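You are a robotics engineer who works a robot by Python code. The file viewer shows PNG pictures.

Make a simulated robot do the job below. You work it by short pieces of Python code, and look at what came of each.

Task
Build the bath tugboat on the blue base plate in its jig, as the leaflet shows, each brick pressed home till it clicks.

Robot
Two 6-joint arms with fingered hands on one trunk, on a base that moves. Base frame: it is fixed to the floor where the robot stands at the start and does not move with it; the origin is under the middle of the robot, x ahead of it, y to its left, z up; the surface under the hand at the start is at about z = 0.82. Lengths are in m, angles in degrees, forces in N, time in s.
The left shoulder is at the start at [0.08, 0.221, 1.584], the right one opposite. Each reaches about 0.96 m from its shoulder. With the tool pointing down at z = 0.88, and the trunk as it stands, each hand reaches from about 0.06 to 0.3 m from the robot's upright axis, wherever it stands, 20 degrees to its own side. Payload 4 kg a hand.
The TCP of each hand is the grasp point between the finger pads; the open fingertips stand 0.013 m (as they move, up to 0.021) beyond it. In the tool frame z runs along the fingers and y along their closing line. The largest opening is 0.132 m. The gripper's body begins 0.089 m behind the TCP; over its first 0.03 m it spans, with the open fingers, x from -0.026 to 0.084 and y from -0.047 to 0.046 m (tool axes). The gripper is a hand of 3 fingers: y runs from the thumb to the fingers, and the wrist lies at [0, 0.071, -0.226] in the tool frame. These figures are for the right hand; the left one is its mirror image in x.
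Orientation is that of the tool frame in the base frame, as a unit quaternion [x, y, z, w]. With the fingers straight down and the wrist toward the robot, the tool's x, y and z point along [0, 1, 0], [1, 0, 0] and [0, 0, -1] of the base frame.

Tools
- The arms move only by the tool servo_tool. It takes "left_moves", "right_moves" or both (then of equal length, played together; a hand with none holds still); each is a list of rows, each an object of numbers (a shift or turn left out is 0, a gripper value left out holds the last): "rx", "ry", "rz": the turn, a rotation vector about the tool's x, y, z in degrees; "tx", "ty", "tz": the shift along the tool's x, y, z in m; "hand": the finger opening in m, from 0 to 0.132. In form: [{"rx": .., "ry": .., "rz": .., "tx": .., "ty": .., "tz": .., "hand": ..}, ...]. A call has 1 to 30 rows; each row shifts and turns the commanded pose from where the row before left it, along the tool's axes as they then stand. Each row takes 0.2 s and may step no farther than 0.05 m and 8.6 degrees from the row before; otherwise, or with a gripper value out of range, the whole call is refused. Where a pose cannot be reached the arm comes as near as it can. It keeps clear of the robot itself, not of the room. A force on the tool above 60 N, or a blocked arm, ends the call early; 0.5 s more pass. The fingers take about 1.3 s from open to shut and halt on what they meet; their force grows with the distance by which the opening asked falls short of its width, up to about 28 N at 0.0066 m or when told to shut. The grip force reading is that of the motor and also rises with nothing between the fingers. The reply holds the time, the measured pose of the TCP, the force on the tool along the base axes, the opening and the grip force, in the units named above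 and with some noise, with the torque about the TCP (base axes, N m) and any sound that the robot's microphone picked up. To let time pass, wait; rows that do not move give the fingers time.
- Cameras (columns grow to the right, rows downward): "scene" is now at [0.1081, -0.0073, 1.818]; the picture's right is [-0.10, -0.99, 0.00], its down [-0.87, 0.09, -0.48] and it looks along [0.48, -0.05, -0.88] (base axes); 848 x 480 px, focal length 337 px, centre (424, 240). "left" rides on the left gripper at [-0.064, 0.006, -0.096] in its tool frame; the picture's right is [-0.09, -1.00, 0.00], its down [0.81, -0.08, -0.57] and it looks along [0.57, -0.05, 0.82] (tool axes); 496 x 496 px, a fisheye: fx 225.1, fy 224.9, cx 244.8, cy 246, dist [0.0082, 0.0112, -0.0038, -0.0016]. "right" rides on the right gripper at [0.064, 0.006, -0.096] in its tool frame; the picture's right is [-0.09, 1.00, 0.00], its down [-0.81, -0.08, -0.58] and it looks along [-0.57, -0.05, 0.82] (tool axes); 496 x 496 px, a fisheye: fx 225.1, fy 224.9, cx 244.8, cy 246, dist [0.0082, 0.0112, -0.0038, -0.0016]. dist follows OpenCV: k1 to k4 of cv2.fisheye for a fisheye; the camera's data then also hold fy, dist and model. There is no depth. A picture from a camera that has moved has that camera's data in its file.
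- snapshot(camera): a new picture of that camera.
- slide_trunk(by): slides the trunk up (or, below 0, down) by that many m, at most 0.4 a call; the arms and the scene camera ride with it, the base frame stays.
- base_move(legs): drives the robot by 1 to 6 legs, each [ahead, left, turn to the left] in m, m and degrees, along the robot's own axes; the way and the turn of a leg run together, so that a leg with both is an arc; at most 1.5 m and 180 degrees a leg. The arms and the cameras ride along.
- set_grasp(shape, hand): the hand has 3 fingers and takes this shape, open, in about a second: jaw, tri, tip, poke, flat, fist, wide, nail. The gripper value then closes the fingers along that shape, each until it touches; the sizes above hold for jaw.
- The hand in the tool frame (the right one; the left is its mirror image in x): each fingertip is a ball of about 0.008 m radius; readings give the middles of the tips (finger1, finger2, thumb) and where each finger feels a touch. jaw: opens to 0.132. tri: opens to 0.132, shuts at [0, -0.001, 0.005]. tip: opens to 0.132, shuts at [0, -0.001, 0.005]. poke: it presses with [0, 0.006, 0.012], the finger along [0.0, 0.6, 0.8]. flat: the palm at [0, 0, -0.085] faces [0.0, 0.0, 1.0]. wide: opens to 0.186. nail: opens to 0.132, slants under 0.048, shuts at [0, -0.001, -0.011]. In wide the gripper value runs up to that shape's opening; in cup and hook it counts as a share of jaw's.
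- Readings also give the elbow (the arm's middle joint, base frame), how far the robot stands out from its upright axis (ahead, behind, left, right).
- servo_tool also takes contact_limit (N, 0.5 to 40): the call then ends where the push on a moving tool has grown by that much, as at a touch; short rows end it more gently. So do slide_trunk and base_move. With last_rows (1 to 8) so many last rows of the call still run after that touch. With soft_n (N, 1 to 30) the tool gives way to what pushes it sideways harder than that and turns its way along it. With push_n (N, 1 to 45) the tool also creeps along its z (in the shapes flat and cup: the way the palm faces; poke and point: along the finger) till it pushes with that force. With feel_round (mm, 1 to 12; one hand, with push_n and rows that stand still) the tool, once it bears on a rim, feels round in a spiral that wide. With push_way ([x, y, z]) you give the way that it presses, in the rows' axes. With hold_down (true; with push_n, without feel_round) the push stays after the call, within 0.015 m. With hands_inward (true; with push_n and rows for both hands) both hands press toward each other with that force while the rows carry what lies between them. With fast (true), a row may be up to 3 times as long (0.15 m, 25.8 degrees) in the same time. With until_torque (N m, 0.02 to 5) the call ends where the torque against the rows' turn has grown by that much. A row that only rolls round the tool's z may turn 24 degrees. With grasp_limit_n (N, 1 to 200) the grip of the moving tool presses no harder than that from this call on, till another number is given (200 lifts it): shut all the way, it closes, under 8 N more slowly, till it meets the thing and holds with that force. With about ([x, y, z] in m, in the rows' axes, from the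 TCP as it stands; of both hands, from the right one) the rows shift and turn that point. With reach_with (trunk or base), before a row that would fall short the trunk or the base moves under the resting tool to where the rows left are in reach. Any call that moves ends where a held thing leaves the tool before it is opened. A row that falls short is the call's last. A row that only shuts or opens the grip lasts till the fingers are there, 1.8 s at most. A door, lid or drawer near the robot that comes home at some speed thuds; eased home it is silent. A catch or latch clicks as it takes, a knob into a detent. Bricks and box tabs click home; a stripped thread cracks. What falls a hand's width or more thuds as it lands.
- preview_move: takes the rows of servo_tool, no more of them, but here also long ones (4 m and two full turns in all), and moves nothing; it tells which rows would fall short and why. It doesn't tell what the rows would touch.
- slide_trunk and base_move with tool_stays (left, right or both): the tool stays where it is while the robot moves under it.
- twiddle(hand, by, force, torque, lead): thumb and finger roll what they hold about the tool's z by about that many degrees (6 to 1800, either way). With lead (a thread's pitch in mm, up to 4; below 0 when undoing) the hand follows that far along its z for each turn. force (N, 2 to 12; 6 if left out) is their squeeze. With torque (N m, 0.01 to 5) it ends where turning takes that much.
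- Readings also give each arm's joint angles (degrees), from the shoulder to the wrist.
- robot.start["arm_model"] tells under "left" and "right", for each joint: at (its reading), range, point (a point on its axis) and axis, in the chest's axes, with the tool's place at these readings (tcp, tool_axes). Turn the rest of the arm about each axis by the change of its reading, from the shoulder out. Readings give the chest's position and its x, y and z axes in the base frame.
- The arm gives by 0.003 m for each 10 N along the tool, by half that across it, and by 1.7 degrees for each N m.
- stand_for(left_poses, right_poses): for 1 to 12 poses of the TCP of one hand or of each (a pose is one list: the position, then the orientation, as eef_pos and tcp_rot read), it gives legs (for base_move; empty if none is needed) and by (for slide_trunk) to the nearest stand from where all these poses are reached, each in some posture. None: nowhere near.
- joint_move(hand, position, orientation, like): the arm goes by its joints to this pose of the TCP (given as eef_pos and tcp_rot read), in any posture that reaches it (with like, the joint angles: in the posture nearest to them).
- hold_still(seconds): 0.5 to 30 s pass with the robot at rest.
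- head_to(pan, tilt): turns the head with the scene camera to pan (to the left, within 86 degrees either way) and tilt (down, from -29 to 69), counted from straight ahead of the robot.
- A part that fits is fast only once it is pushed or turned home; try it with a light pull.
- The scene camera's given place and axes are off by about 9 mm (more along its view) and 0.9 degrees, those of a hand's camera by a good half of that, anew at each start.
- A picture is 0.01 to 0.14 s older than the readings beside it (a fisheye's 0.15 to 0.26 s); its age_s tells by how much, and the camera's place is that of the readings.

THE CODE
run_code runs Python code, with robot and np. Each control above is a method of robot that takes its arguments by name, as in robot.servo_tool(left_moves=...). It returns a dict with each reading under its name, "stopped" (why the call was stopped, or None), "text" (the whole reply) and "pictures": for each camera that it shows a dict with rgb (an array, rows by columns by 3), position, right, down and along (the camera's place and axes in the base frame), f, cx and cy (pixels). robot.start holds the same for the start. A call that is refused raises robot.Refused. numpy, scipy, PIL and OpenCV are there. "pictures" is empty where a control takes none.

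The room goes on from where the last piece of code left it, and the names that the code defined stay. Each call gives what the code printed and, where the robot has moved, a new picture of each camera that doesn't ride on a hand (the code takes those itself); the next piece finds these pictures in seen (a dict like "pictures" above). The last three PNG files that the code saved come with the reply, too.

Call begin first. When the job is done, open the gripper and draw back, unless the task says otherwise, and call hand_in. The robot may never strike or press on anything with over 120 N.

Request:
begin()

```text
The code runs in /workdir/runs/start0.
time: 0.0
left_eef_pos: [0.6167, 0.2884, 0.9851]
left_tcp_rot: [0.707, 0.707, 0.0, -0.001]
left_force: [-0.1, -0.2, 0.2]
left_torque: [-0.02, 0.02, 0.0]
left_opening: 0.132
left_grip_force: 0.1
left_shape: jaw
left_fingertips: [[-0.0122, 0.0739, 0.0046], [0.0119, 0.0734, 0.0048], [-0.0006, -0.075, 0.0039]]
left_joint angles: [6.5, 43.5, 0.0, 31.6, -4.6, -114.7, -6.9]
left_elbow: [0.3651, 0.2523, 1.3425]
right_eef_pos: [0.6518, -0.2508, 1.0323]
right_tcp_rot: [0.707, 0.707, -0.001, -0.001]
right_force: [1.0, -0.2, -0.1]
right_torque: [0.02, 0.0, -0.02]
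right_opening: 0.1317
right_grip_force: 0.2
right_shape: jaw
right_fingertips: [[0.0117, 0.074, 0.0054], [-0.012, 0.0745, 0.0047], [-0.0006, -0.0751, 0.004]]
right_joint angles: [2.7, 51.2, 0.0, 24.9, -1.9, -116.0, -2.9]
right_elbow: [0.3977, -0.2335, 1.3771]
trunk travel left (down, up): [-0.837, 0.003]
robot x, y, heading: [0.0034, 0.0001, -0.2]
stands out: [0.78, 0.29, 0.333, 0.296]
chest position: [0.006, 0.0004, 1.5847]
chest axes: [[1.0, 0.0, -0.0039], [0.0, 1.0, -0.0001], [0.0039, 0.0001, 1.0]]
head pan, tilt: [-6.0, 61.2]
at 0 s; pictures: scene
```

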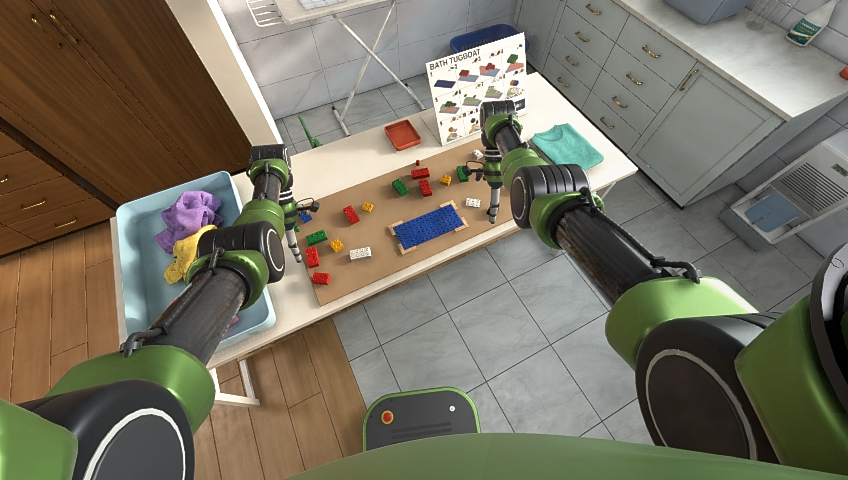

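```python
import numpy as np, cv2
from PIL import Image
print(robot.start.keys())
for k,v in robot.start.items():
    if k not in('pictures','text'): print(k,v)
def save(p,name,scale=1):
    im=Image.fromarray(p['rgb'])
    if scale!=1: im=im.resize((int(im.width*scale),int(im.height*scale)),Image.LANCZOS)
    im.save(name)
r=robot.snapshot(camera='left'); print(r.keys()); pl=r['pictures']['left']; save(pl,'l.png',2)
print({k:v for k,v in pl.items() if k!='rgb'})
r=robot.snapshot(camera='right'); pr=r['pictures']['right']; save(pr,'r.png',2)
ps=robot.start['pictures']['scene']
print({k:v for k,v in ps.items() if k!='rgb'})
Image.fromarray(ps['rgb'][20:320,260:660]).resize((1600,1200),Image.LANCZOS).save('s.png')
```

```text
dict_keys(['stopped', 'text', 'time', 'left_eef_pos', 'left_tcp_rot', 'left_force', 'left_torque', 'left_opening', 'left_grip_force', 'left_shape', 'left_fingertips', 'left_joint angles', 'left_elbow', 'right_eef_pos', 'right_tcp_rot', 'right_force', 'right_torque', 'right_opening', 'right_grip_force', 'right_shape', 'right_fingertips', 'right_joint angles', 'right_elbow', 'trunk travel left (down, up)', 'robot x, y, heading', 'stands out', 'chest position', 'chest axes', 'head pan, tilt', 'pictures', 'arm_model'])
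stopped None
time 0.0
left_eef_pos [0.6167, 0.2884, 0.9851]
left_tcp_rot [0.707, 0.707, 0.0, -0.001]
left_force [-0.1, -0.2, 0.2]
left_torque [-0.02, 0.02, 0.0]
left_opening 0.132
left_grip_force 0.1
left_shape jaw
left_fingertips [[-0.0122, 0.0739, 0.0046], [0.0119, 0.0734, 0.0048], [-0.0006, -0.075, 0.0039]]
left_joint angles [6.5, 43.5, 0.0, 31.6, -4.6, -114.7, -6.9]
left_elbow [0.3651, 0.2523, 1.3425]
right_eef_pos [0.6518, -0.2508, 1.0323]
right_tcp_rot [0.707, 0.707, -0.001, -0.001]
right_force [1.0, -0.2, -0.1]
right_torque [0.02, 0.0, -0.02]
right_opening 0.1317
right_grip_force 0.2
right_shape jaw
right_fingertips [[0.0117, 0.074, 0.0054], [-0.012, 0.0745, 0.0047], [-0.0006, -0.0751, 0.004]]
right_joint angles [2.7, 51.2, 0.0, 24.9, -1.9, -116.0, -2.9]
right_elbow [0.3977, -0.2335, 1.3771]
trunk travel left (down, up) [-0.837, 0.003]
robot x, y, heading [0.0034, 0.0001, -0.2]
stands out [0.78, 0.29, 0.333, 0.296]
chest position [0.006, 0.0004, 1.5847]
chest axes [[1.0, 0.0, -0.0039], [0.0, 1.0, -0.0001], [0.0039, 0.0001, 1.0]]
head pan, tilt [-6.0, 61.2]
arm_model {'left': {'at': [6.48, 43.51, 0.0, 31.63, -4.56, -114.75, -6.89], 'range': [[-107.0, 107.0], [-66.0, 124.0], [0.0, 0.0], [2.0, 147.0], [-164.0, 164.0], [-115.0, 115.0], [-172.0, 172.0]], 'point': [[0.0734, 0.2207, 0.1041], [0.0738, 0.2207, 0.0005], [0.1511, 0.2294, -0.0808], [0.3587, 0.2529, -0.2443], [0.4544, 0.2637, -0.3086], [0.6779, 0.2891, -0.3674], [0.6333, 0.2891, -0.4213]], 'axis': [[-0.0039, -0.0001, 1.0], [0.1128, -0.9936, 0.0003], [0.0, 0.0, 0.0], [0.1128, -0.9936, 0.0003], [-0.9614, -0.109, 0.2528], [0.0925, -0.9928, -0.0766], [0.6379, 0.0, 0.7701]], 'slides': [False, False, False, False, False, False, False], 'tcp': [0.6087, 0.2891, -0.5935], 'tool_axes': [[-0.0001, 1.0, 0.0001], [1.0, 0.0001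, 0.0064], [0.0064, 0.0001, -1.0]]}, 'right': {'at': [2.65, 51.24, 0.0, 24.93, -1.89, -116.0, -2.87], 'range': [[-107.0, 107.0], [-66.0, 124.0], [0.0, 0.0], [2.0, 147.0], [-164.0, 164.0], [-115.0, 115.0], [-172.0, 172.0]], 'point': [[0.0734, -0.221, 0.104], [0.0738, -0.221, 0.0004], [0.1618, -0.225, -0.0697], [0.3905, -0.2356, -0.2035], [0.4878, -0.2401, -0.2662], [0.7136, -0.2505, -0.3209], [0.6689, -0.2505, -0.3748]], 'axis': [[0.0039, 0.0001, -1.0], [-0.0463, -0.9989, -0.0003], [0.0, 0.0, 0.0], [-0.0463, -0.9989, -0.0003], [0.9709, -0.0449, -0.2353], [-0.0385, -0.9988, 0.0318], [-0.6381, 0.0001, -0.7699]], 'slides': [False, False, False, False, False, False, False], 'tcp': [0.6443, -0.2505, -0.5469], 'tool_axes': [[0.0, 1.0, 0.0001], [1.0, 0.0, 0.0061], [0.0061, 0.0001, -1.0]]}}
dict_keys(['stopped', 'text', 'taken', 'pictures'])
{'position': array([0.6233, 0.2263, 1.0819]), 'right': array([-9.957e-01, -9.320e-02,  9.000e-04]), 'down': array([-0.0757,  0.8143,  0.5755]), 'along': array([-0.0544,  0.5729, -0.8178]), 'f': 225.1, 'cx': 244.8, 'cy': 246.0, 'fy': 224.9, 'dist': array([ 0.0082,  0.0112, -0.0038, -0.0016]), 'model': 'fisheye', 'age_s': 0.243}
{'position': array([ 0.1081, -0.0073,  1.818 ]), 'right': array([-1.048e-01, -9.945e-01,  5.000e-04]), 'down': array([-0.8732,  0.0918, -0.4787]), 'along': array([ 0.476 , -0.0506, -0.878 ]), 'f': 337.1, 'cx': 424.0, 'cy': 240.0, 'age_s': 0.036}
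at 0 s; pictures: l.png, r.png, s.png
```

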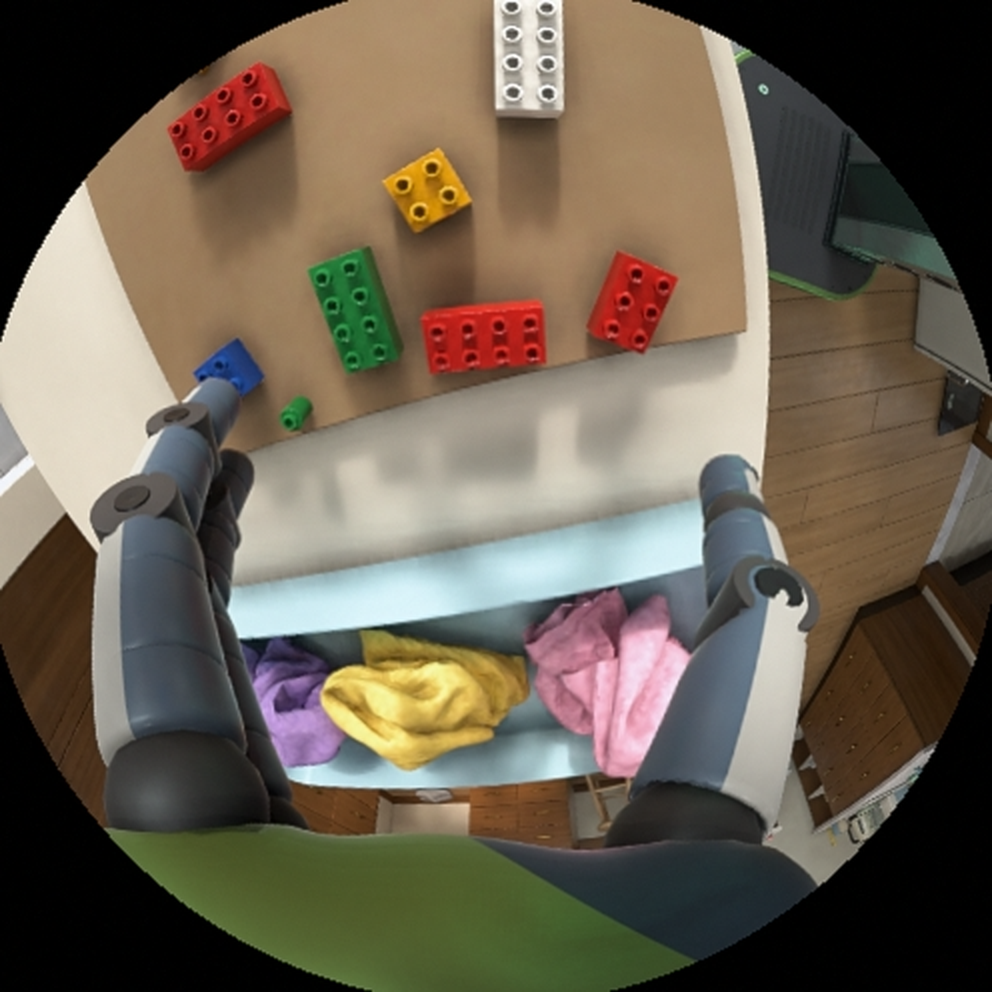

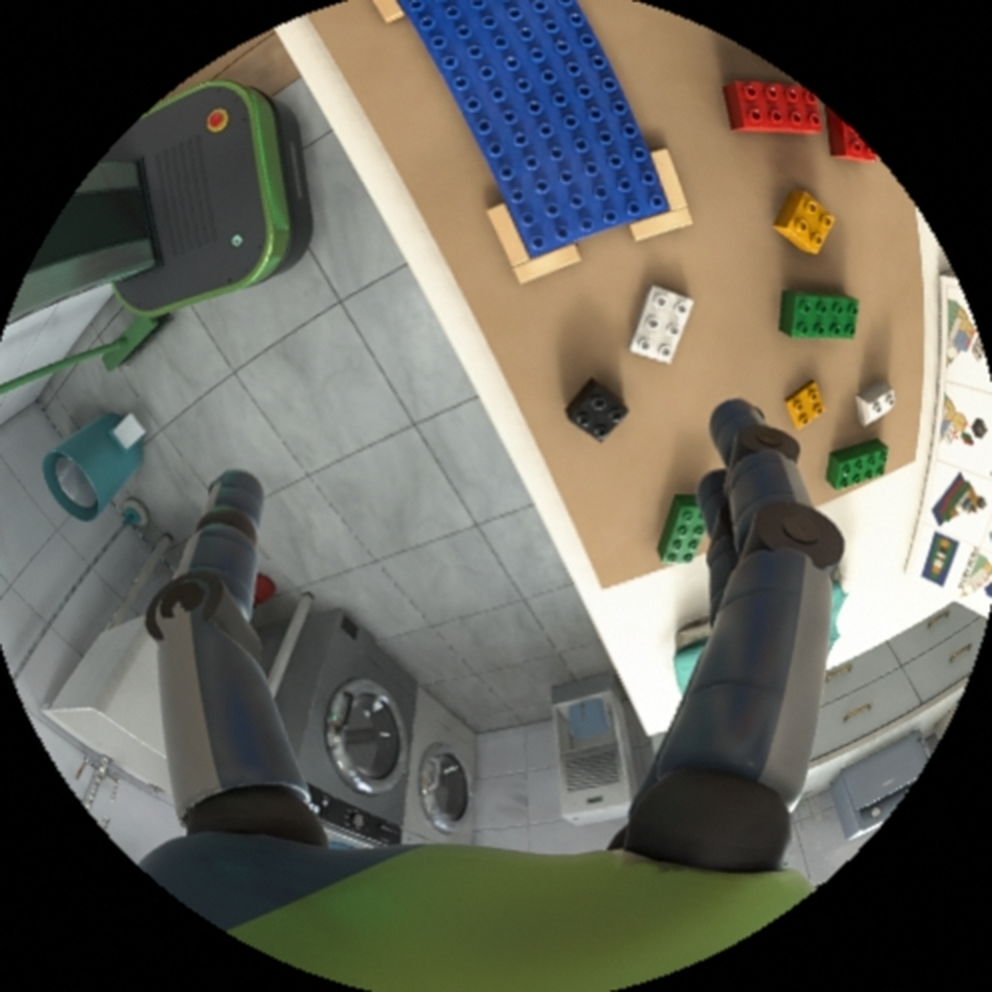

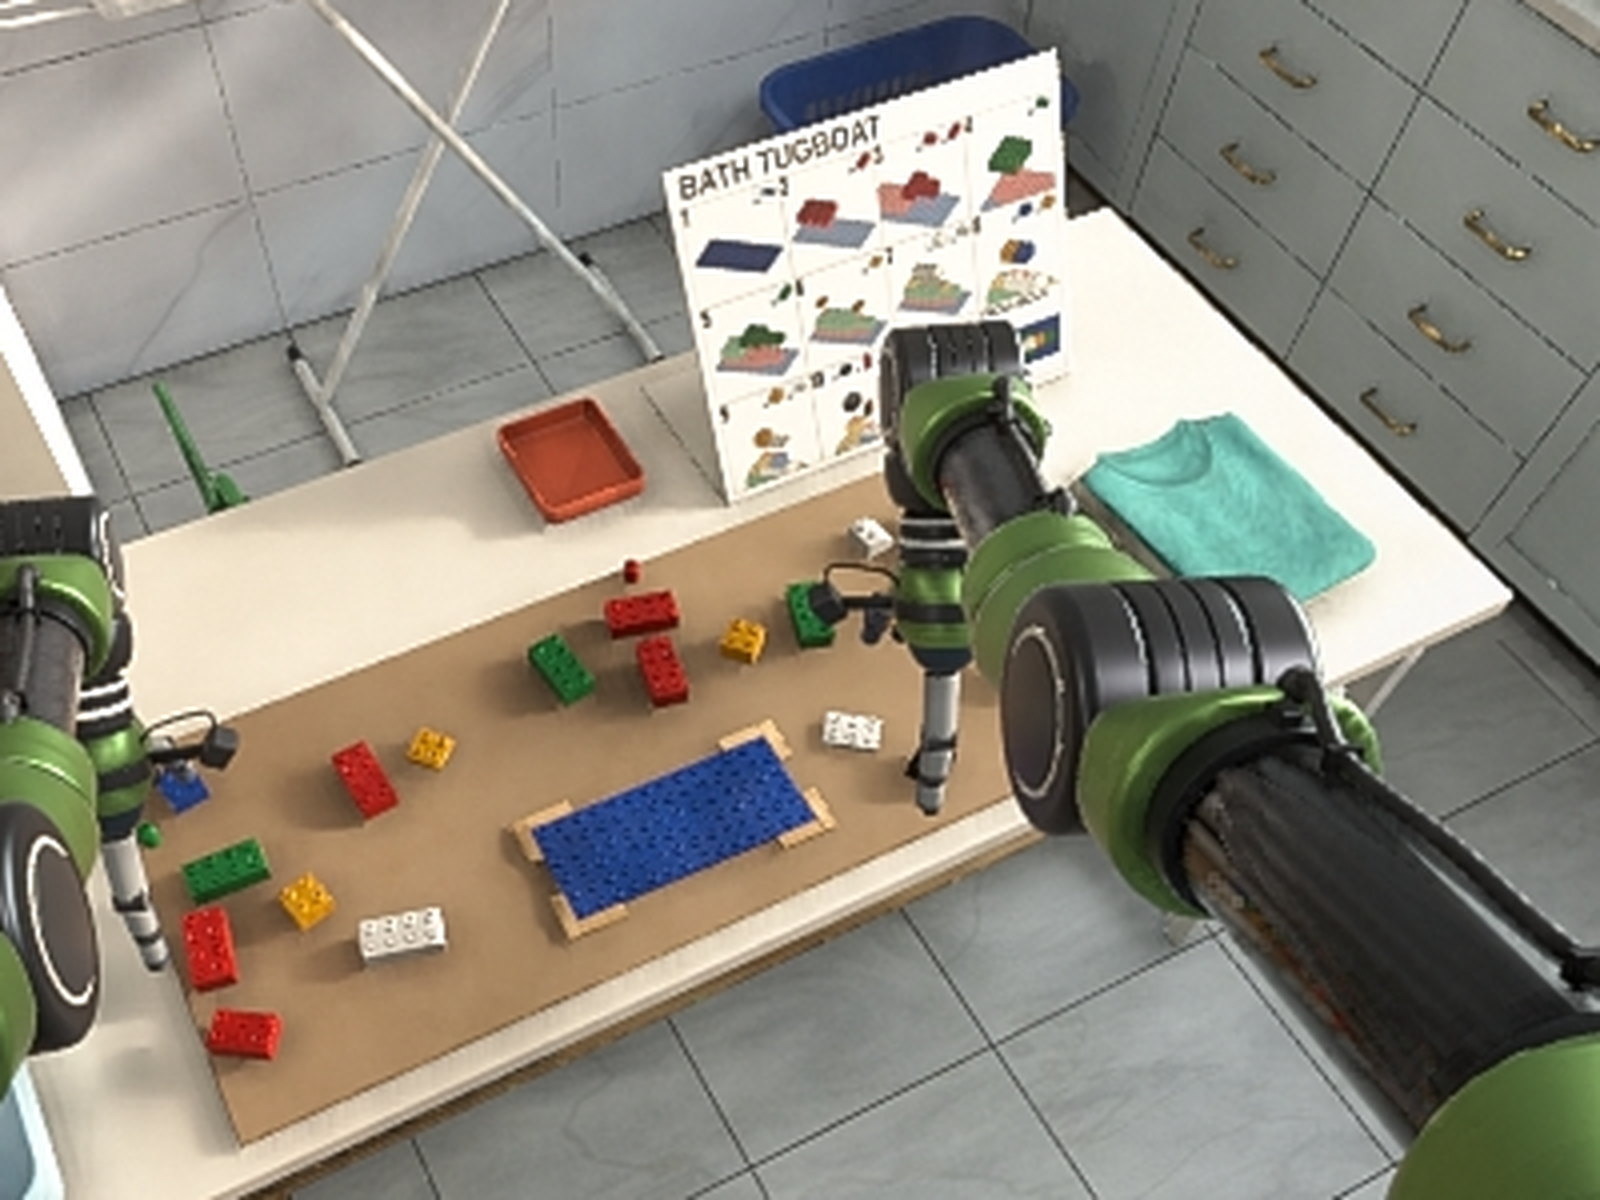

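```python
from scipy.spatial.transform import Rotation as Rot
import time, pickle
def ray(p,u,v):
    u=np.asarray(u,float);v=np.asarray(v,float)
    x=(u-p['cx'])/p['f']; y=(v-p['cy'])/p.get('fy',p['f'])
    if p.get('model')=='fisheye':
        td=np.hypot(x,y); th=td.copy(); k=p['dist']
        for i in range(10):
            t2=th*th
            th=td/(1+k[0]*t2+k[1]*t2**2+k[2]*t2**3+k[3]*t2**4)
        s=np.sin(th)/np.maximum(td,1e-9)
        d=np.stack([x*s,y*s,np.cos(th)],-1)
    else:
        d=np.stack([x,y,np.ones_like(x)],-1); d/=np.linalg.norm(d,axis=-1,keepdims=True)
    M=np.stack([p['right'],p['down'],p['along']])
    return d@M
def onz(p,u,v,z):
    d=ray(p,u,v); t=(z-p['position'][2])/d[...,2]
    return p['position']+d*t[...,None]
def proj(p,P):
    M=np.stack([p['right'],p['down'],p['along']])
    c=(np.asarray(P,float)-p['position'])@M.T
    if p.get('model')=='fisheye':
        r=np.hypot(c[...,0],c[...,1]); th=np.arctan2(r,c[...,2]); k=p['dist']; t2=th*th
        td=th*(1+k[0]*t2+k[1]*t2**2+k[2]*t2**3+k[3]*t2**4)
        s=td/np.maximum(r,1e-12)
        return np.stack([p['cx']+p['f']*c[...,0]*s,p['cy']+p['fy']*c[...,1]*s],-1)
    return np.stack([p['cx']+p['f']*c[...,0]/c[...,2],p['cy']+p['f']*c[...,1]/c[...,2]],-1)
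def S(x,y): return (260+x/4-0.5+0.125,20+y/4-0.5+0.125)
for n,(x,y) in dict(matNL=(243,1145),pl1=(532,828),pl2=(765,738),pl3=(818,815),pl4=(578,920),leafL=(728,500),leafR=(1070,375),tabR=(1510,597),tabBR=(1110,208),tabfront=(245,1195),tabfront2=(1040,825)).items():
    print(n,onz(ps,*S(x,y),0.82).round(3))
print(robot.start['text'])
```

```text
matNL [0.455 0.273 0.82 ]
pl1 [0.713 0.037 0.82 ]
pl2 [ 0.785 -0.176  0.82 ]
pl3 [ 0.7  -0.21  0.82]
pl4 [0.62  0.005 0.82 ]
leafL [ 1.073 -0.18   0.82 ]
leafR [ 1.212 -0.564  0.82 ]
tabR [ 0.871 -0.905  0.82 ]
tabBR [ 1.478 -0.679  0.82 ]
tabfront [0.416 0.27  0.82 ]
tabfront2 [ 0.67  -0.399  0.82 ]
time: 0.0
left_eef_pos: [0.6167, 0.2884, 0.9851]
left_tcp_rot: [0.707, 0.707, 0.0, -0.001]
left_force: [-0.1, -0.2, 0.2]
left_torque: [-0.02, 0.02, 0.0]
left_opening: 0.132
left_grip_force: 0.1
left_shape: jaw
left_fingertips: [[-0.0122, 0.0739, 0.0046], [0.0119, 0.0734, 0.0048], [-0.0006, -0.075, 0.0039]]
left_joint angles: [6.5, 43.5, 0.0, 31.6, -4.6, -114.7, -6.9]
left_elbow: [0.3651, 0.2523, 1.3425]
right_eef_pos: [0.6518, -0.2508, 1.0323]
right_tcp_rot: [0.707, 0.707, -0.001, -0.001]
right_force: [1.0, -0.2, -0.1]
right_torque: [0.02, 0.0, -0.02]
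right_opening: 0.1317
right_grip_force: 0.2
right_shape: jaw
right_fingertips: [[0.0117, 0.074, 0.0054], [-0.012, 0.0745, 0.0047], [-0.0006, -0.0751, 0.004]]
right_joint angles: [2.7, 51.2, 0.0, 24.9, -1.9, -116.0, -2.9]
right_elbow: [0.3977, -0.2335, 1.3771]
trunk travel left (down, up): [-0.837, 0.003]
robot x, y, heading: [0.0034, 0.0001, -0.2]
stands out: [0.78, 0.29, 0.333, 0.296]
chest position: [0.006, 0.0004, 1.5847]
chest axes: [[1.0, 0.0, -0.0039], [0.0, 1.0, -0.0001], [0.0039, 0.0001, 1.0]]
head pan, tilt: [-6.0, 61.2]
at 0 s; pictures: none, as the robot has not moved
```

```python
from scipy.optimize import least_squares
AM=robot.start['arm_model']
def fk(side,q):
    m=AM[side]; R=np.eye(3); t=np.zeros(3)
    for i in range(7):
        a=np.array(m['axis'][i]); 
        if np.linalg.norm(a)<.5: continue
        a=a/np.linalg.norm(a); p=np.array(m['point'][i])
        Ri=Rot.from_rotvec(a*np.radians(q[i]-m['at'][i])).as_matrix()
        t=t+R@(p-Ri@p); R=R@Ri
    return R@np.array(m['tcp'])+t, R@np.array(m['tool_axes']).T
IDX=[0,1,3,4,5,6]
def ik(side,p,Rm,q0=None):
    m=AM[side]; lo=np.array([m['range'][i][0] for i in IDX])-1.01; hi=np.array([m['range'][i][1] for i in IDX])+1.01
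    q0=np.array(m['at'] if q0 is None else q0,float)
    def f(x):
        q=np.zeros(7); q[IDX]=x
        pp,RR=fk(side,q)
        return np.r_[pp-p,0.2*Rot.from_matrix(RR@Rm.T).as_rotvec()]
    s=least_squares(f,np.clip(q0[IDX],lo+.1,hi-.1),bounds=(lo,hi),max_nfev=60,x_scale=50)
    q=np.zeros(7); q[IDX]=s.x
    return q,np.linalg.norm(s.fun)
def Rdown(yaw):
    # yaw: direction of tool y (thumb->fingers) in the base frame
    a=np.radians(yaw); y=np.array([np.cos(a),np.sin(a),0]); z=np.array([0,0,-1.]); x=np.cross(y,z)
    return np.stack([x,y,z],1)
print(Rdown(0))
t0=time.time()
for dz in (-0.6,-0.5,-0.4,-0.3):
  for x in (0.35,0.45,0.55,0.65):
    s=''
    for yaw in range(-180,180,30):
        q,e=ik('right',np.array([x,-0.1,dz]),Rdown(yaw))
        s+=' %5s'%(('%d'%q[5]) if e<1e-3 else 'x')
    print(dz,x,s)
print(time.time()-t0)
```

```text
[[-0.  1.  0.]
 [ 1.  0.  0.]
 [ 0.  0. -1.]]
-0.6 0.35    -60   -54   -67   -87  -107     x     x     x     x     x   -99   -79
-0.6 0.45    -59   -58   -71   -90  -108     x     x     x     x  -111   -93   -74
-0.6 0.55    -57   -57   -70   -88  -104     x     x     x     x  -103   -87   -69
-0.6 0.65    -50   -52   -64   -80   -88     x     x     x     x   -88   -77   -61
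-0.5 0.35    -76   -71   -82  -101     x     x     x     x     x     x  -112   -93
-0.5 0.45    -76   -74   -85  -102     x     x     x     x     x     x  -106   -88
-0.5 0.55    -73   -73   -84  -100     x     x     x     x     x     x   -99   -83
-0.5 0.65    -66   -67   -78   -94  -108     x     x     x     x  -106   -90   -76
-0.4 0.35    -95     x  -100     x     x     x     x     x     x     x     x  -108
-0.4 0.45      x     x     x     x     x     x     x     x     x     x     x     x
-0.4 0.55      x     x     x     x     x     x     x     x     x     x     x     x
-0.4 0.65      x     x   -91  -105     x     x     x     x     x     x  -102   -89
-0.3 0.35      x     x     x     x     x     x     x     x     x     x     x     x
-0.3 0.45      x     x     x     x     x     x     x     x     x     x     x     x
-0.3 0.55      x     x     x     x     x     x     x     x     x     x     x     x
-0.3 0.65      x     x  -102  -114     x     x     x     x     x     x  -111  -100
8.589529514312744
at 0 s; pictures: none, as the robot has not moved
```

```python
for z in (0.2,0.3,0.4): print('base front',z,onz(ps,422,388,z).round(3),onz(ps,365,410,z).round(3),onz(ps,478,410,z).round(3))
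# analytic IK: zero the model to plain geometry
for side in('left','right'):
    for q in ([0,0,0,0,0,0,0],[0,90,0,0,0,0,0],[0,90,0,90,0,0,0]):
        p,R_=fk(side,q); print(side,q,p.round(4),R_.round(3).tolist())
    m=AM[side]; T=np.array(m['tool_axes']); print('wrist in tool',T@(np.array(m['point'][5])-m['tcp']), 'a7',T@np.array(m['axis'][6]))
import os; print(os.cpu_count())
```

```text
base front 0.2 [ 0.247 -0.014  0.2  ] [0.186 0.238 0.2  ] [ 0.135 -0.244  0.2  ]
base front 0.3 [ 0.238 -0.013  0.3  ] [0.181 0.223 0.3  ] [ 0.134 -0.229  0.3  ]
base front 0.4 [ 0.23  -0.013  0.4  ] [0.176 0.208 0.4  ] [ 0.132 -0.215  0.4  ]
left [0, 0, 0, 0, 0, 0, 0] [ 0.1684  0.2207 -0.9344] [[0.0, 0.764, 0.646], [1.0, -0.0, 0.0], [0.0, 0.646, -0.764]]
left [0, 90, 0, 0, 0, 0, 0] [1.0087 0.2206 0.0951] [[0.0, -0.646, 0.764], [1.0, -0.0, -0.0], [0.0, 0.764, 0.646]]
left [0, 90, 0, 90, 0, 0, 0] [0.3935 0.2205 0.5999] [[0.0, -0.764, -0.646], [1.0, 0.0, -0.0], [0.0, -0.646, 0.764]]
wrist in tool [ 1.5690000e-05  7.0647040e-02 -2.2565712e-01] a7 [ 1.3220000e-05  6.4282864e-01 -7.6601744e-01]
right [0, 0, 0, 0, 0, 0, 0] [ 0.1683 -0.2209 -0.9345] [[0.0, 0.764, 0.646], [1.0, -0.0, 0.0], [0.0, 0.646, -0.764]]
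right [0, 90, 0, 0, 0, 0, 0] [ 1.0087 -0.221   0.0949] [[0.0, -0.646, 0.764], [1.0, -0.0, -0.0], [0.0, 0.764, 0.646]]
right [0, 90, 0, 90, 0, 0, 0] [ 0.3936 -0.2211  0.5999] [[0.0, -0.764, -0.646], [1.0, 0.0, -0.0], [0.0, -0.646, 0.764]]
wrist in tool [ 2.2600000e-05  7.0678600e-02 -2.2557727e-01] a7 [ 2.3010000e-05 -6.4279639e-01  7.6600760e-01]
2
at 0 s; pictures: none, as the robot has not moved
```

```python
WR=np.array([0,0.0707,-0.2256])
def Ry(a): c,s=np.cos(a),np.sin(a); return np.array([[c,0,s],[0,1,0],[-s,0,c]])
def Rz(a): c,s=np.cos(a),np.sin(a); return np.array([[c,-s,0],[s,c,0],[0,0,1]])
R0=np.array([[0,0.766,0.6428],[1,0,0],[0,0.6428,-0.766]])
L1=np.hypot(.375,.0395); A1=np.arctan2(.0395,.375); L2=0.344; A2=np.radians(-6.1)
def aik(side,p,Rm):
    """p,Rm in chest axes. returns list of (q, ) solutions"""
    sg=1 if side=='left' else -1
    W=p+Rm@WR-np.array([0.0738,sg*0.221,0.0004])
    az=np.arctan2(W[1],W[0]); r=np.hypot(W[0],W[1]); d=np.hypot(r,W[2])
    if d>L1+L2-1e-4: return []
    g=np.arctan2(r,-W[2])
    a=np.arccos((L1*L1+d*d-L2*L2)/(2*L1*d)); b=np.arccos((L2*L2+d*d-L1*L1)/(2*L2*d))
    q2=g-a-A1; q24=g+b-A2; q4=q24-q2
    Rf=Rz(az)@Ry(-q24)
    M=Rf.T@Rm@R0.T  # = Rz(a)Ry(b)Rz(c)
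    e=Rot.from_matrix(M).as_euler('ZYZ')
    out=[]
    for (a_,b_,c_) in ((e[0],e[1],e[2]),(e[0]+np.pi,-e[1],e[2]+np.pi)):
        w=lambda x:(np.degrees(x)+180)%360-180
        out.append(np.array([sg*np.degrees(az),np.degrees(q2),0,np.degrees(q4),sg*w(a_),-np.degrees(b_),sg*w(c_)]))
    return out
for side in('left','right'):
    q=[10,40,0,50,20,-70,30]; p,R_=fk(side,q); print([x.round(1) for x in aik(side,p,R_)])
```

```text
[array([  9.9,  40. ,   0. ,  50. ,  20. , -69.8,  30. ]), array([   9.9,   40. ,    0. ,   50. , -160. ,   69.8, -150. ])]
[array([ 10. ,  40. ,   0. ,  50. ,  20.1, -69.8,  29.9]), array([  10. ,   40. ,    0. ,   50. , -159.9,   69.8, -150.1])]
at 0 s; pictures: none, as the robot has not moved
```

```python
def margin(side,p,Rm):
    best=-99;bq=None
    for q in aik(side,p,Rm):
        rg=np.array(AM[side]['range'])
        m=min(min(q[i]-rg[i][0],rg[i][1]-q[i]) for i in IDX)
        if q[5]<0 and m>best: best=m;bq=q
    return best,bq
for dz in (-0.7,-0.62,-0.55,-0.48):
  print('dz',dz,'   yaw(rel. to radial) 0,30,...180')
  for r in (0.25,0.35,0.45,0.55,0.65,0.72):
    s=''
    for yaw in (0,30,60,75,90,105,120,150,180):
        m,q=margin('right',np.array([0.074+r,-0.221,dz]),Rdown(yaw))
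        s+=' %5d'%m
    print(r,s)
```

```text
dz -0.7    yaw(rel. to radial) 0,30,...180
0.25     -4    -1     8    15    23    33    43    39    -8
0.35     -2     0    10    17    25    35    45    42    -8
0.45      8    10    17    23    30    39    48    41    -8
0.55    -99   -99   -99   -99   -99    23    35    45    -8
0.65    -99   -99   -99   -99   -99   -99   -99   -99   -99
0.72    -99   -99   -99   -99   -99   -99   -99   -99   -99
dz -0.62    yaw(rel. to radial) 0,30,...180
0.25    -18   -13    -2     4    13    23    32    29    -8
0.35    -16   -12    -1     6    15    24    34    35    -8
0.45    -10    -6     3    10    19    27    37    33    -8
0.55    -99   -99    16    21    27    34    43    34    -8
0.65    -99   -99   -99   -99   -99   -99   -99    30    -8
0.72    -99   -99   -99   -99   -99   -99   -99   -99   -99
dz -0.55    yaw(rel. to radial) 0,30,...180
0.25    -29   -24   -12    -4     4    14    20    17    -8
0.35    -28   -23   -10    -2     6    15    25    29    -8
0.45    -22   -17    -5     1    10    19    27    28    -8
0.55     -7    -5     3     9    17    25    33    28    -8
0.65    -99   -99   -99   -99   -99    26    39    33    -8
0.72    -99   -99   -99   -99   -99   -99   -99   -99   -99
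dz -0.48    yaw(rel. to radial) 0,30,...180
0.25    -41   -35   -21   -13    -4     5    10     7    -8
0.35    -39   -33   -19   -10    -2     6    15    19    -8
0.45    -33   -27   -14    -6     1    10    18    23    -8
0.55    -21   -17    -6     0     8    16    24    24    -8
0.65    -99   -99   -99    19    22    28    34    27    -8
0.72    -99   -99   -99   -99   -99   -99   -99    32    -8
at 0 s; pictures: none, as the robot has not moved
```

```python
ST=dict(robot.start)
def upd(r):
    for k,v in r.items():
        if k not in('pictures','text'): ST[k]=v
    ST['text']=r['text']
    return r
def pose(side): return np.array(ST[side+'_eef_pos'],float), Rot.from_quat(ST[side+'_tcp_rot']).as_matrix()
def chest(): return np.array(ST['chest position'],float), np.array(ST['chest axes'],float).T
def toC(p,Rm):
    c,C=chest(); return C.T@(p-c),C.T@Rm
def fromC(p,Rm):
    c,C=chest(); return C@p+c,C@Rm
def rows_for(start,poses):
    p0,R0_=start; rows=[]
    for p,Rm in poses:
        t=R0_.T@(p-p0); rv=np.degrees(Rot.from_matrix(R0_.T@Rm).as_rotvec())
        rows.append(dict(tx=float(t[0]),ty=float(t[1]),tz=float(t[2]),rx=float(rv[0]),ry=float(rv[1]),rz=float(rv[2])))
        p0,R0_=p,Rm
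    return rows
def lin(a,b,step=0.04,rstep=8.0,nmin=1):
    rv=Rot.from_matrix(a[1].T@b[1]).as_rotvec()
    n=int(max(nmin,np.ceil(np.linalg.norm(b[0]-a[0])/step),np.ceil(np.degrees(np.linalg.norm(rv))/rstep)))
    return [(a[0]+(b[0]-a[0])*i/n,a[1]@Rot.from_rotvec(rv*i/n).as_matrix()) for i in range(1,n+1)]
def jpath(side,q0,q1,step=0.04,rstep=8.0):
    q0=np.array(q0,float);q1=np.array(q1,float)
    for n in range(2,200):
        P=[fromC(*fk(side,q0+(q1-q0)*i/n)) for i in range(n+1)]
        if all(np.linalg.norm(P[i+1][0]-P[i][0])<step and np.degrees(Rot.from_matrix(P[i][1].T@P[i+1][1]).magnitude())<rstep for i in range(n)): return P[1:]
def brief(side):
    p,Rm=pose(side); yaw=np.degrees(np.arctan2(Rm[1,1],Rm[0,1]))
    print(side,'t',ST['time'],'p',p,'yaw %.1f'%yaw,'z',Rm[:,2].round(3),'F',ST[side+'_force'],'open',ST[side+'_opening'],'grip',ST[side+'_grip_force'],'q',ST[side+'_joint angles'],'stopped',ST['stopped'])
r=upd(robot.head_to(pan=-70,tilt=62)); 
r2=robot.snapshot(camera='scene'); save(r2['pictures']['scene'],'s1.png',1.5)
for side,p,yaw in(('right',[0.36,-0.27,1.02],110),('left',[0.36,0.27,1.02],-110)):
    m,q=margin(side,*toC(np.array(p),Rdown(yaw))); print(m,q.round(1))
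    P=jpath(side,ST[side+'_joint angles'],q); print(len(P)); print(np.array([np.r_[a,b[:,2]] for a,b in P]).round(2)[::2])
```

```text
26.906612578510035 [  -3.8  -19.     0.   120.   -38.2  -88.1 -109.3]
15
[[ 0.65 -0.25  1.02  0.06  0.04 -1.  ]
 [ 0.63 -0.23  0.98  0.13  0.11 -0.98]
 [ 0.61 -0.23  0.96  0.17  0.17 -0.97]
 [ 0.57 -0.22  0.95  0.17  0.21 -0.96]
 [ 0.52 -0.22  0.95  0.14  0.22 -0.96]
 [ 0.47 -0.23  0.96  0.09  0.19 -0.98]
 [ 0.42 -0.25  0.98  0.05  0.12 -0.99]
 [ 0.36 -0.27  1.02  0.    0.   -1.  ]]
26.82919793542895 [  -3.9  -19.     0.   120.   -38.2  -88.2 -109.2]
15
[[ 0.61  0.28  0.97  0.05 -0.03 -1.  ]
 [ 0.6   0.27  0.95  0.12 -0.1  -0.99]
 [ 0.57  0.25  0.94  0.16 -0.16 -0.97]
 [ 0.54  0.24  0.94  0.16 -0.2  -0.97]
 [ 0.5   0.24  0.94  0.13 -0.21 -0.97]
 [ 0.46  0.24  0.96  0.09 -0.18 -0.98]
 [ 0.41  0.25  0.98  0.04 -0.11 -0.99]
 [ 0.36  0.27  1.02  0.    0.   -1.  ]]
at 2 s; pictures: scene, s1.png
```

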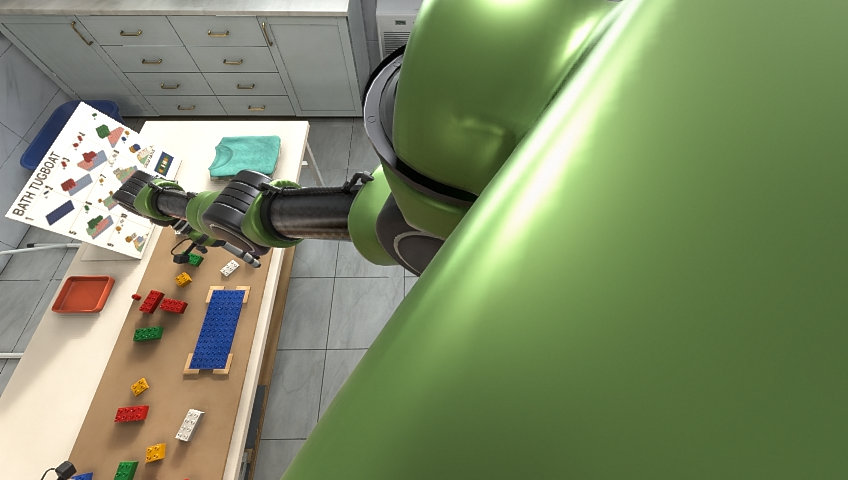

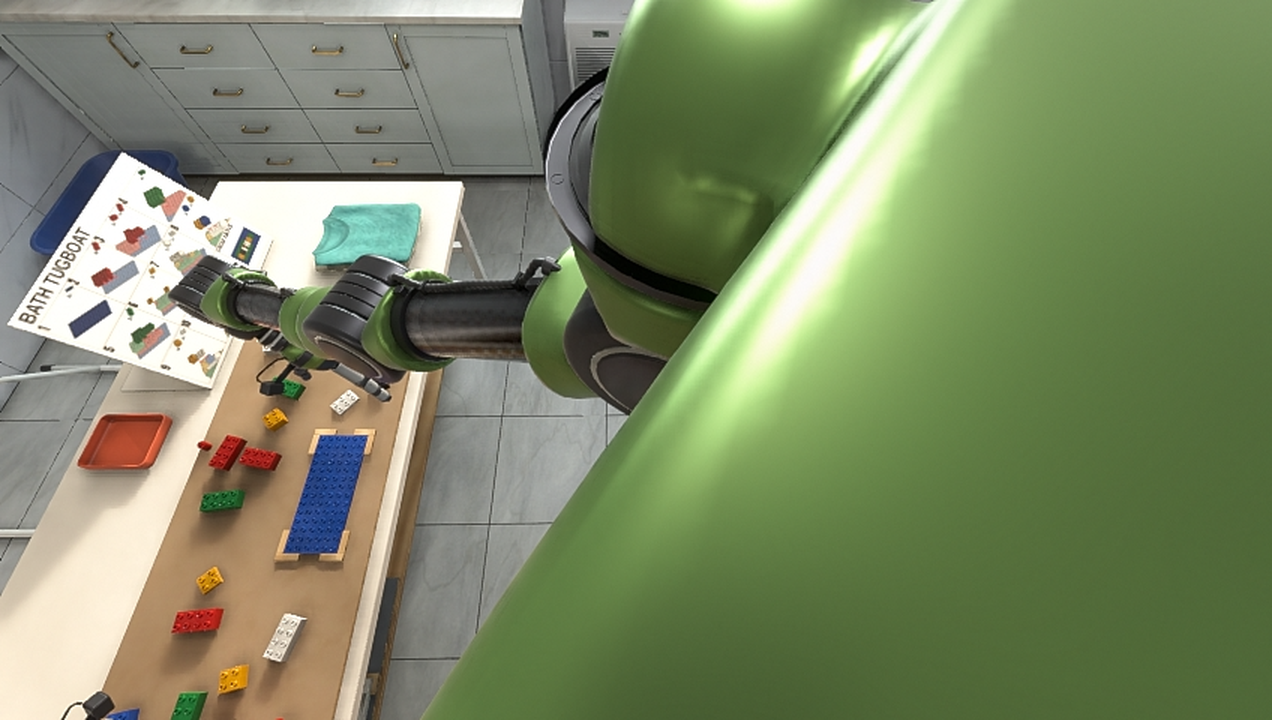

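```python
for z in (0.9,0.95): print('tub',onz(ps,275,322,z).round(3),onz(ps,232,175,z).round(3))
def run(side,poses,hand=None,**kw):
    rows=rows_for(pose(side),poses)
    if hand is not None: rows[0]['hand']=float(hand)
    for i in range(0,len(rows),30):
        r=upd(robot.servo_tool(**{side+'_moves':rows[i:i+30]},**kw))
        if r['stopped']: print('STOPPED',r['stopped']); break
    return r
Ps={}
for side,p,yaw in(('right',[0.38,-0.27,1.08],120),('left',[0.38,0.2,1.09],-120)):
    m,q=margin(side,*toC(np.array(p),Rdown(yaw))); print(m,q.round(1))
    P=jpath(side,ST[side+'_joint angles'],q); print(len(P)); print(np.array([np.r_[a,b[:,2]] for a,b in P]).round(2)[::2]); Ps[side]=P
for side in Ps:
    r=run(side,Ps[side]); brief(side)
print(r['text'])
upd(robot.head_to(pan=0,tilt=60));
```

```text
tub [0.394 0.372 0.9  ] [0.93  0.574 0.9  ]
tub [0.379 0.352 0.95 ] [0.886 0.543 0.95 ]
19.246641547203396 [  -2.6  -15.9    0.   127.8  -34.8  -90.4 -124.4]
17
[[ 0.65 -0.24  1.02  0.06  0.05 -1.  ]
 [ 0.65 -0.23  1.    0.14  0.13 -0.98]
 [ 0.63 -0.22  0.99  0.18  0.21 -0.96]
 [ 0.61 -0.22  0.99  0.18  0.27 -0.95]
 [ 0.57 -0.21  0.99  0.16  0.29 -0.94]
 [ 0.53 -0.22  1.    0.12  0.28 -0.95]
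 [ 0.48 -0.23  1.02  0.07  0.23 -0.97]
 [ 0.43 -0.25  1.04  0.03  0.13 -0.99]
 [ 0.38 -0.27  1.08  0.    0.   -1.  ]]
14.706199792771429 [ -17.2  -13.5    0.   127.5  -39.7 -100.3 -114.9]
17
[[ 0.61  0.28  0.98  0.05 -0.03 -1.  ]
 [ 0.61  0.25  0.97  0.11 -0.1  -0.99]
 [ 0.6   0.22  0.97  0.14 -0.16 -0.98]
 [ 0.57  0.2   0.98  0.14 -0.2  -0.97]
 [ 0.54  0.18  0.99  0.12 -0.22 -0.97]
 [ 0.51  0.17  1.    0.08 -0.21 -0.97]
 [ 0.47  0.18  1.03  0.04 -0.17 -0.98]
 [ 0.42  0.18  1.05  0.02 -0.1  -0.99]
 [ 0.38  0.2   1.09  0.    0.   -1.  ]]
right t 6.4 p [ 0.3776 -0.2706  1.0829] yaw 119.8 z [ 0.01   0.001 -1.   ] F [0.3, 0.3, -0.3] open 0.1317 grip 0.0 q [-2.6, -17.0, 0.0, 129.1, -34.9, -90.4, -124.2] stopped None
left t 11.0 p [0.3793 0.1978 1.0936] yaw -119.8 z [ 0.006  0.    -1.   ] F [0.0, -0.1, 0.2] open 0.132 grip 0.1 q [-17.6, -13.8, 0.0, 128.3, -39.9, -100.9, -114.8] stopped None
time: 11.0
left_eef_pos: [0.3793, 0.1978, 1.0936]
left_tcp_rot: [0.966, -0.257, 0.003, -0.001]
left_force: [0.0, -0.1, 0.2]
left_torque: [-0.02, 0.04, 0.02]
left_opening: 0.132
left_grip_force: 0.1
left_shape: jaw
left_fingertips: [[-0.0122, 0.0739, 0.0046], [0.0119, 0.0734, 0.0048], [-0.0006, -0.075, 0.0039]]
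left_joint angles: [-17.6, -13.8, 0.0, 128.3, -39.9, -100.9, -114.8]
left_elbow: [0.0318, 0.2363, 1.2117]
right_eef_pos: [0.3763, -0.2709, 1.0825]
right_tcp_rot: [-0.257, 0.966, -0.001, 0.005]
right_force: [0.3, 0.0, -0.9]
right_torque: [0.0, -0.02, 0.0]
right_opening: 0.1317
right_grip_force: 0.1
right_shape: jaw
right_fingertips: [[0.0117, 0.074, 0.0054], [-0.012, 0.0745, 0.0047], [-0.0006, -0.0751, 0.004]]
right_joint angles: [-2.5, -16.8, 0.0, 128.9, -34.9, -90.4, -124.2]
right_elbow: [0.0098, -0.2216, 1.2156]
left joints allow a turn about the tool's z of: [50.0, -20.0]
trunk travel left (down, up): [-0.837, 0.003]
robot x, y, heading: [0.0034, 0.0001, -0.2]
stands out: [0.43, 0.29, 0.311, 0.35]
chest position: [0.0018, -0.0, 1.5849]
chest axes: [[1.0, 0.0, -0.0009], [0.0, 1.0, 0.0001], [0.0009, -0.0001, 1.0]]
head pan, tilt: [-69.9, 62.0]
at 13 s; pictures: scene
```

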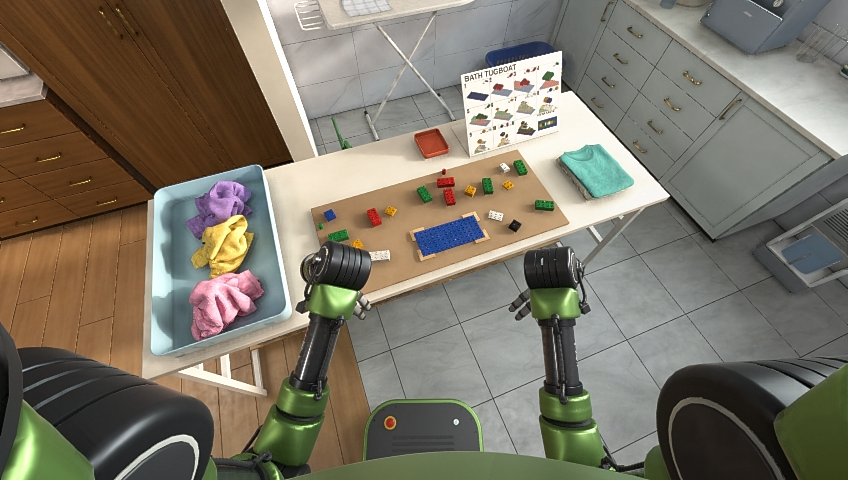

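```python
def snap(c): return robot.snapshot(camera=c)['pictures'][c]
pl=snap('left');pr=snap('right'); save(pl,'l.png',2); save(pr,'r.png',2)
ps=snap('scene')
Image.fromarray(ps['rgb'][120:340,280:600]).resize((1600,1100),Image.LANCZOS).save('s.png')
```

```text
at 13 s; pictures: l.png, r.png, s.png
```

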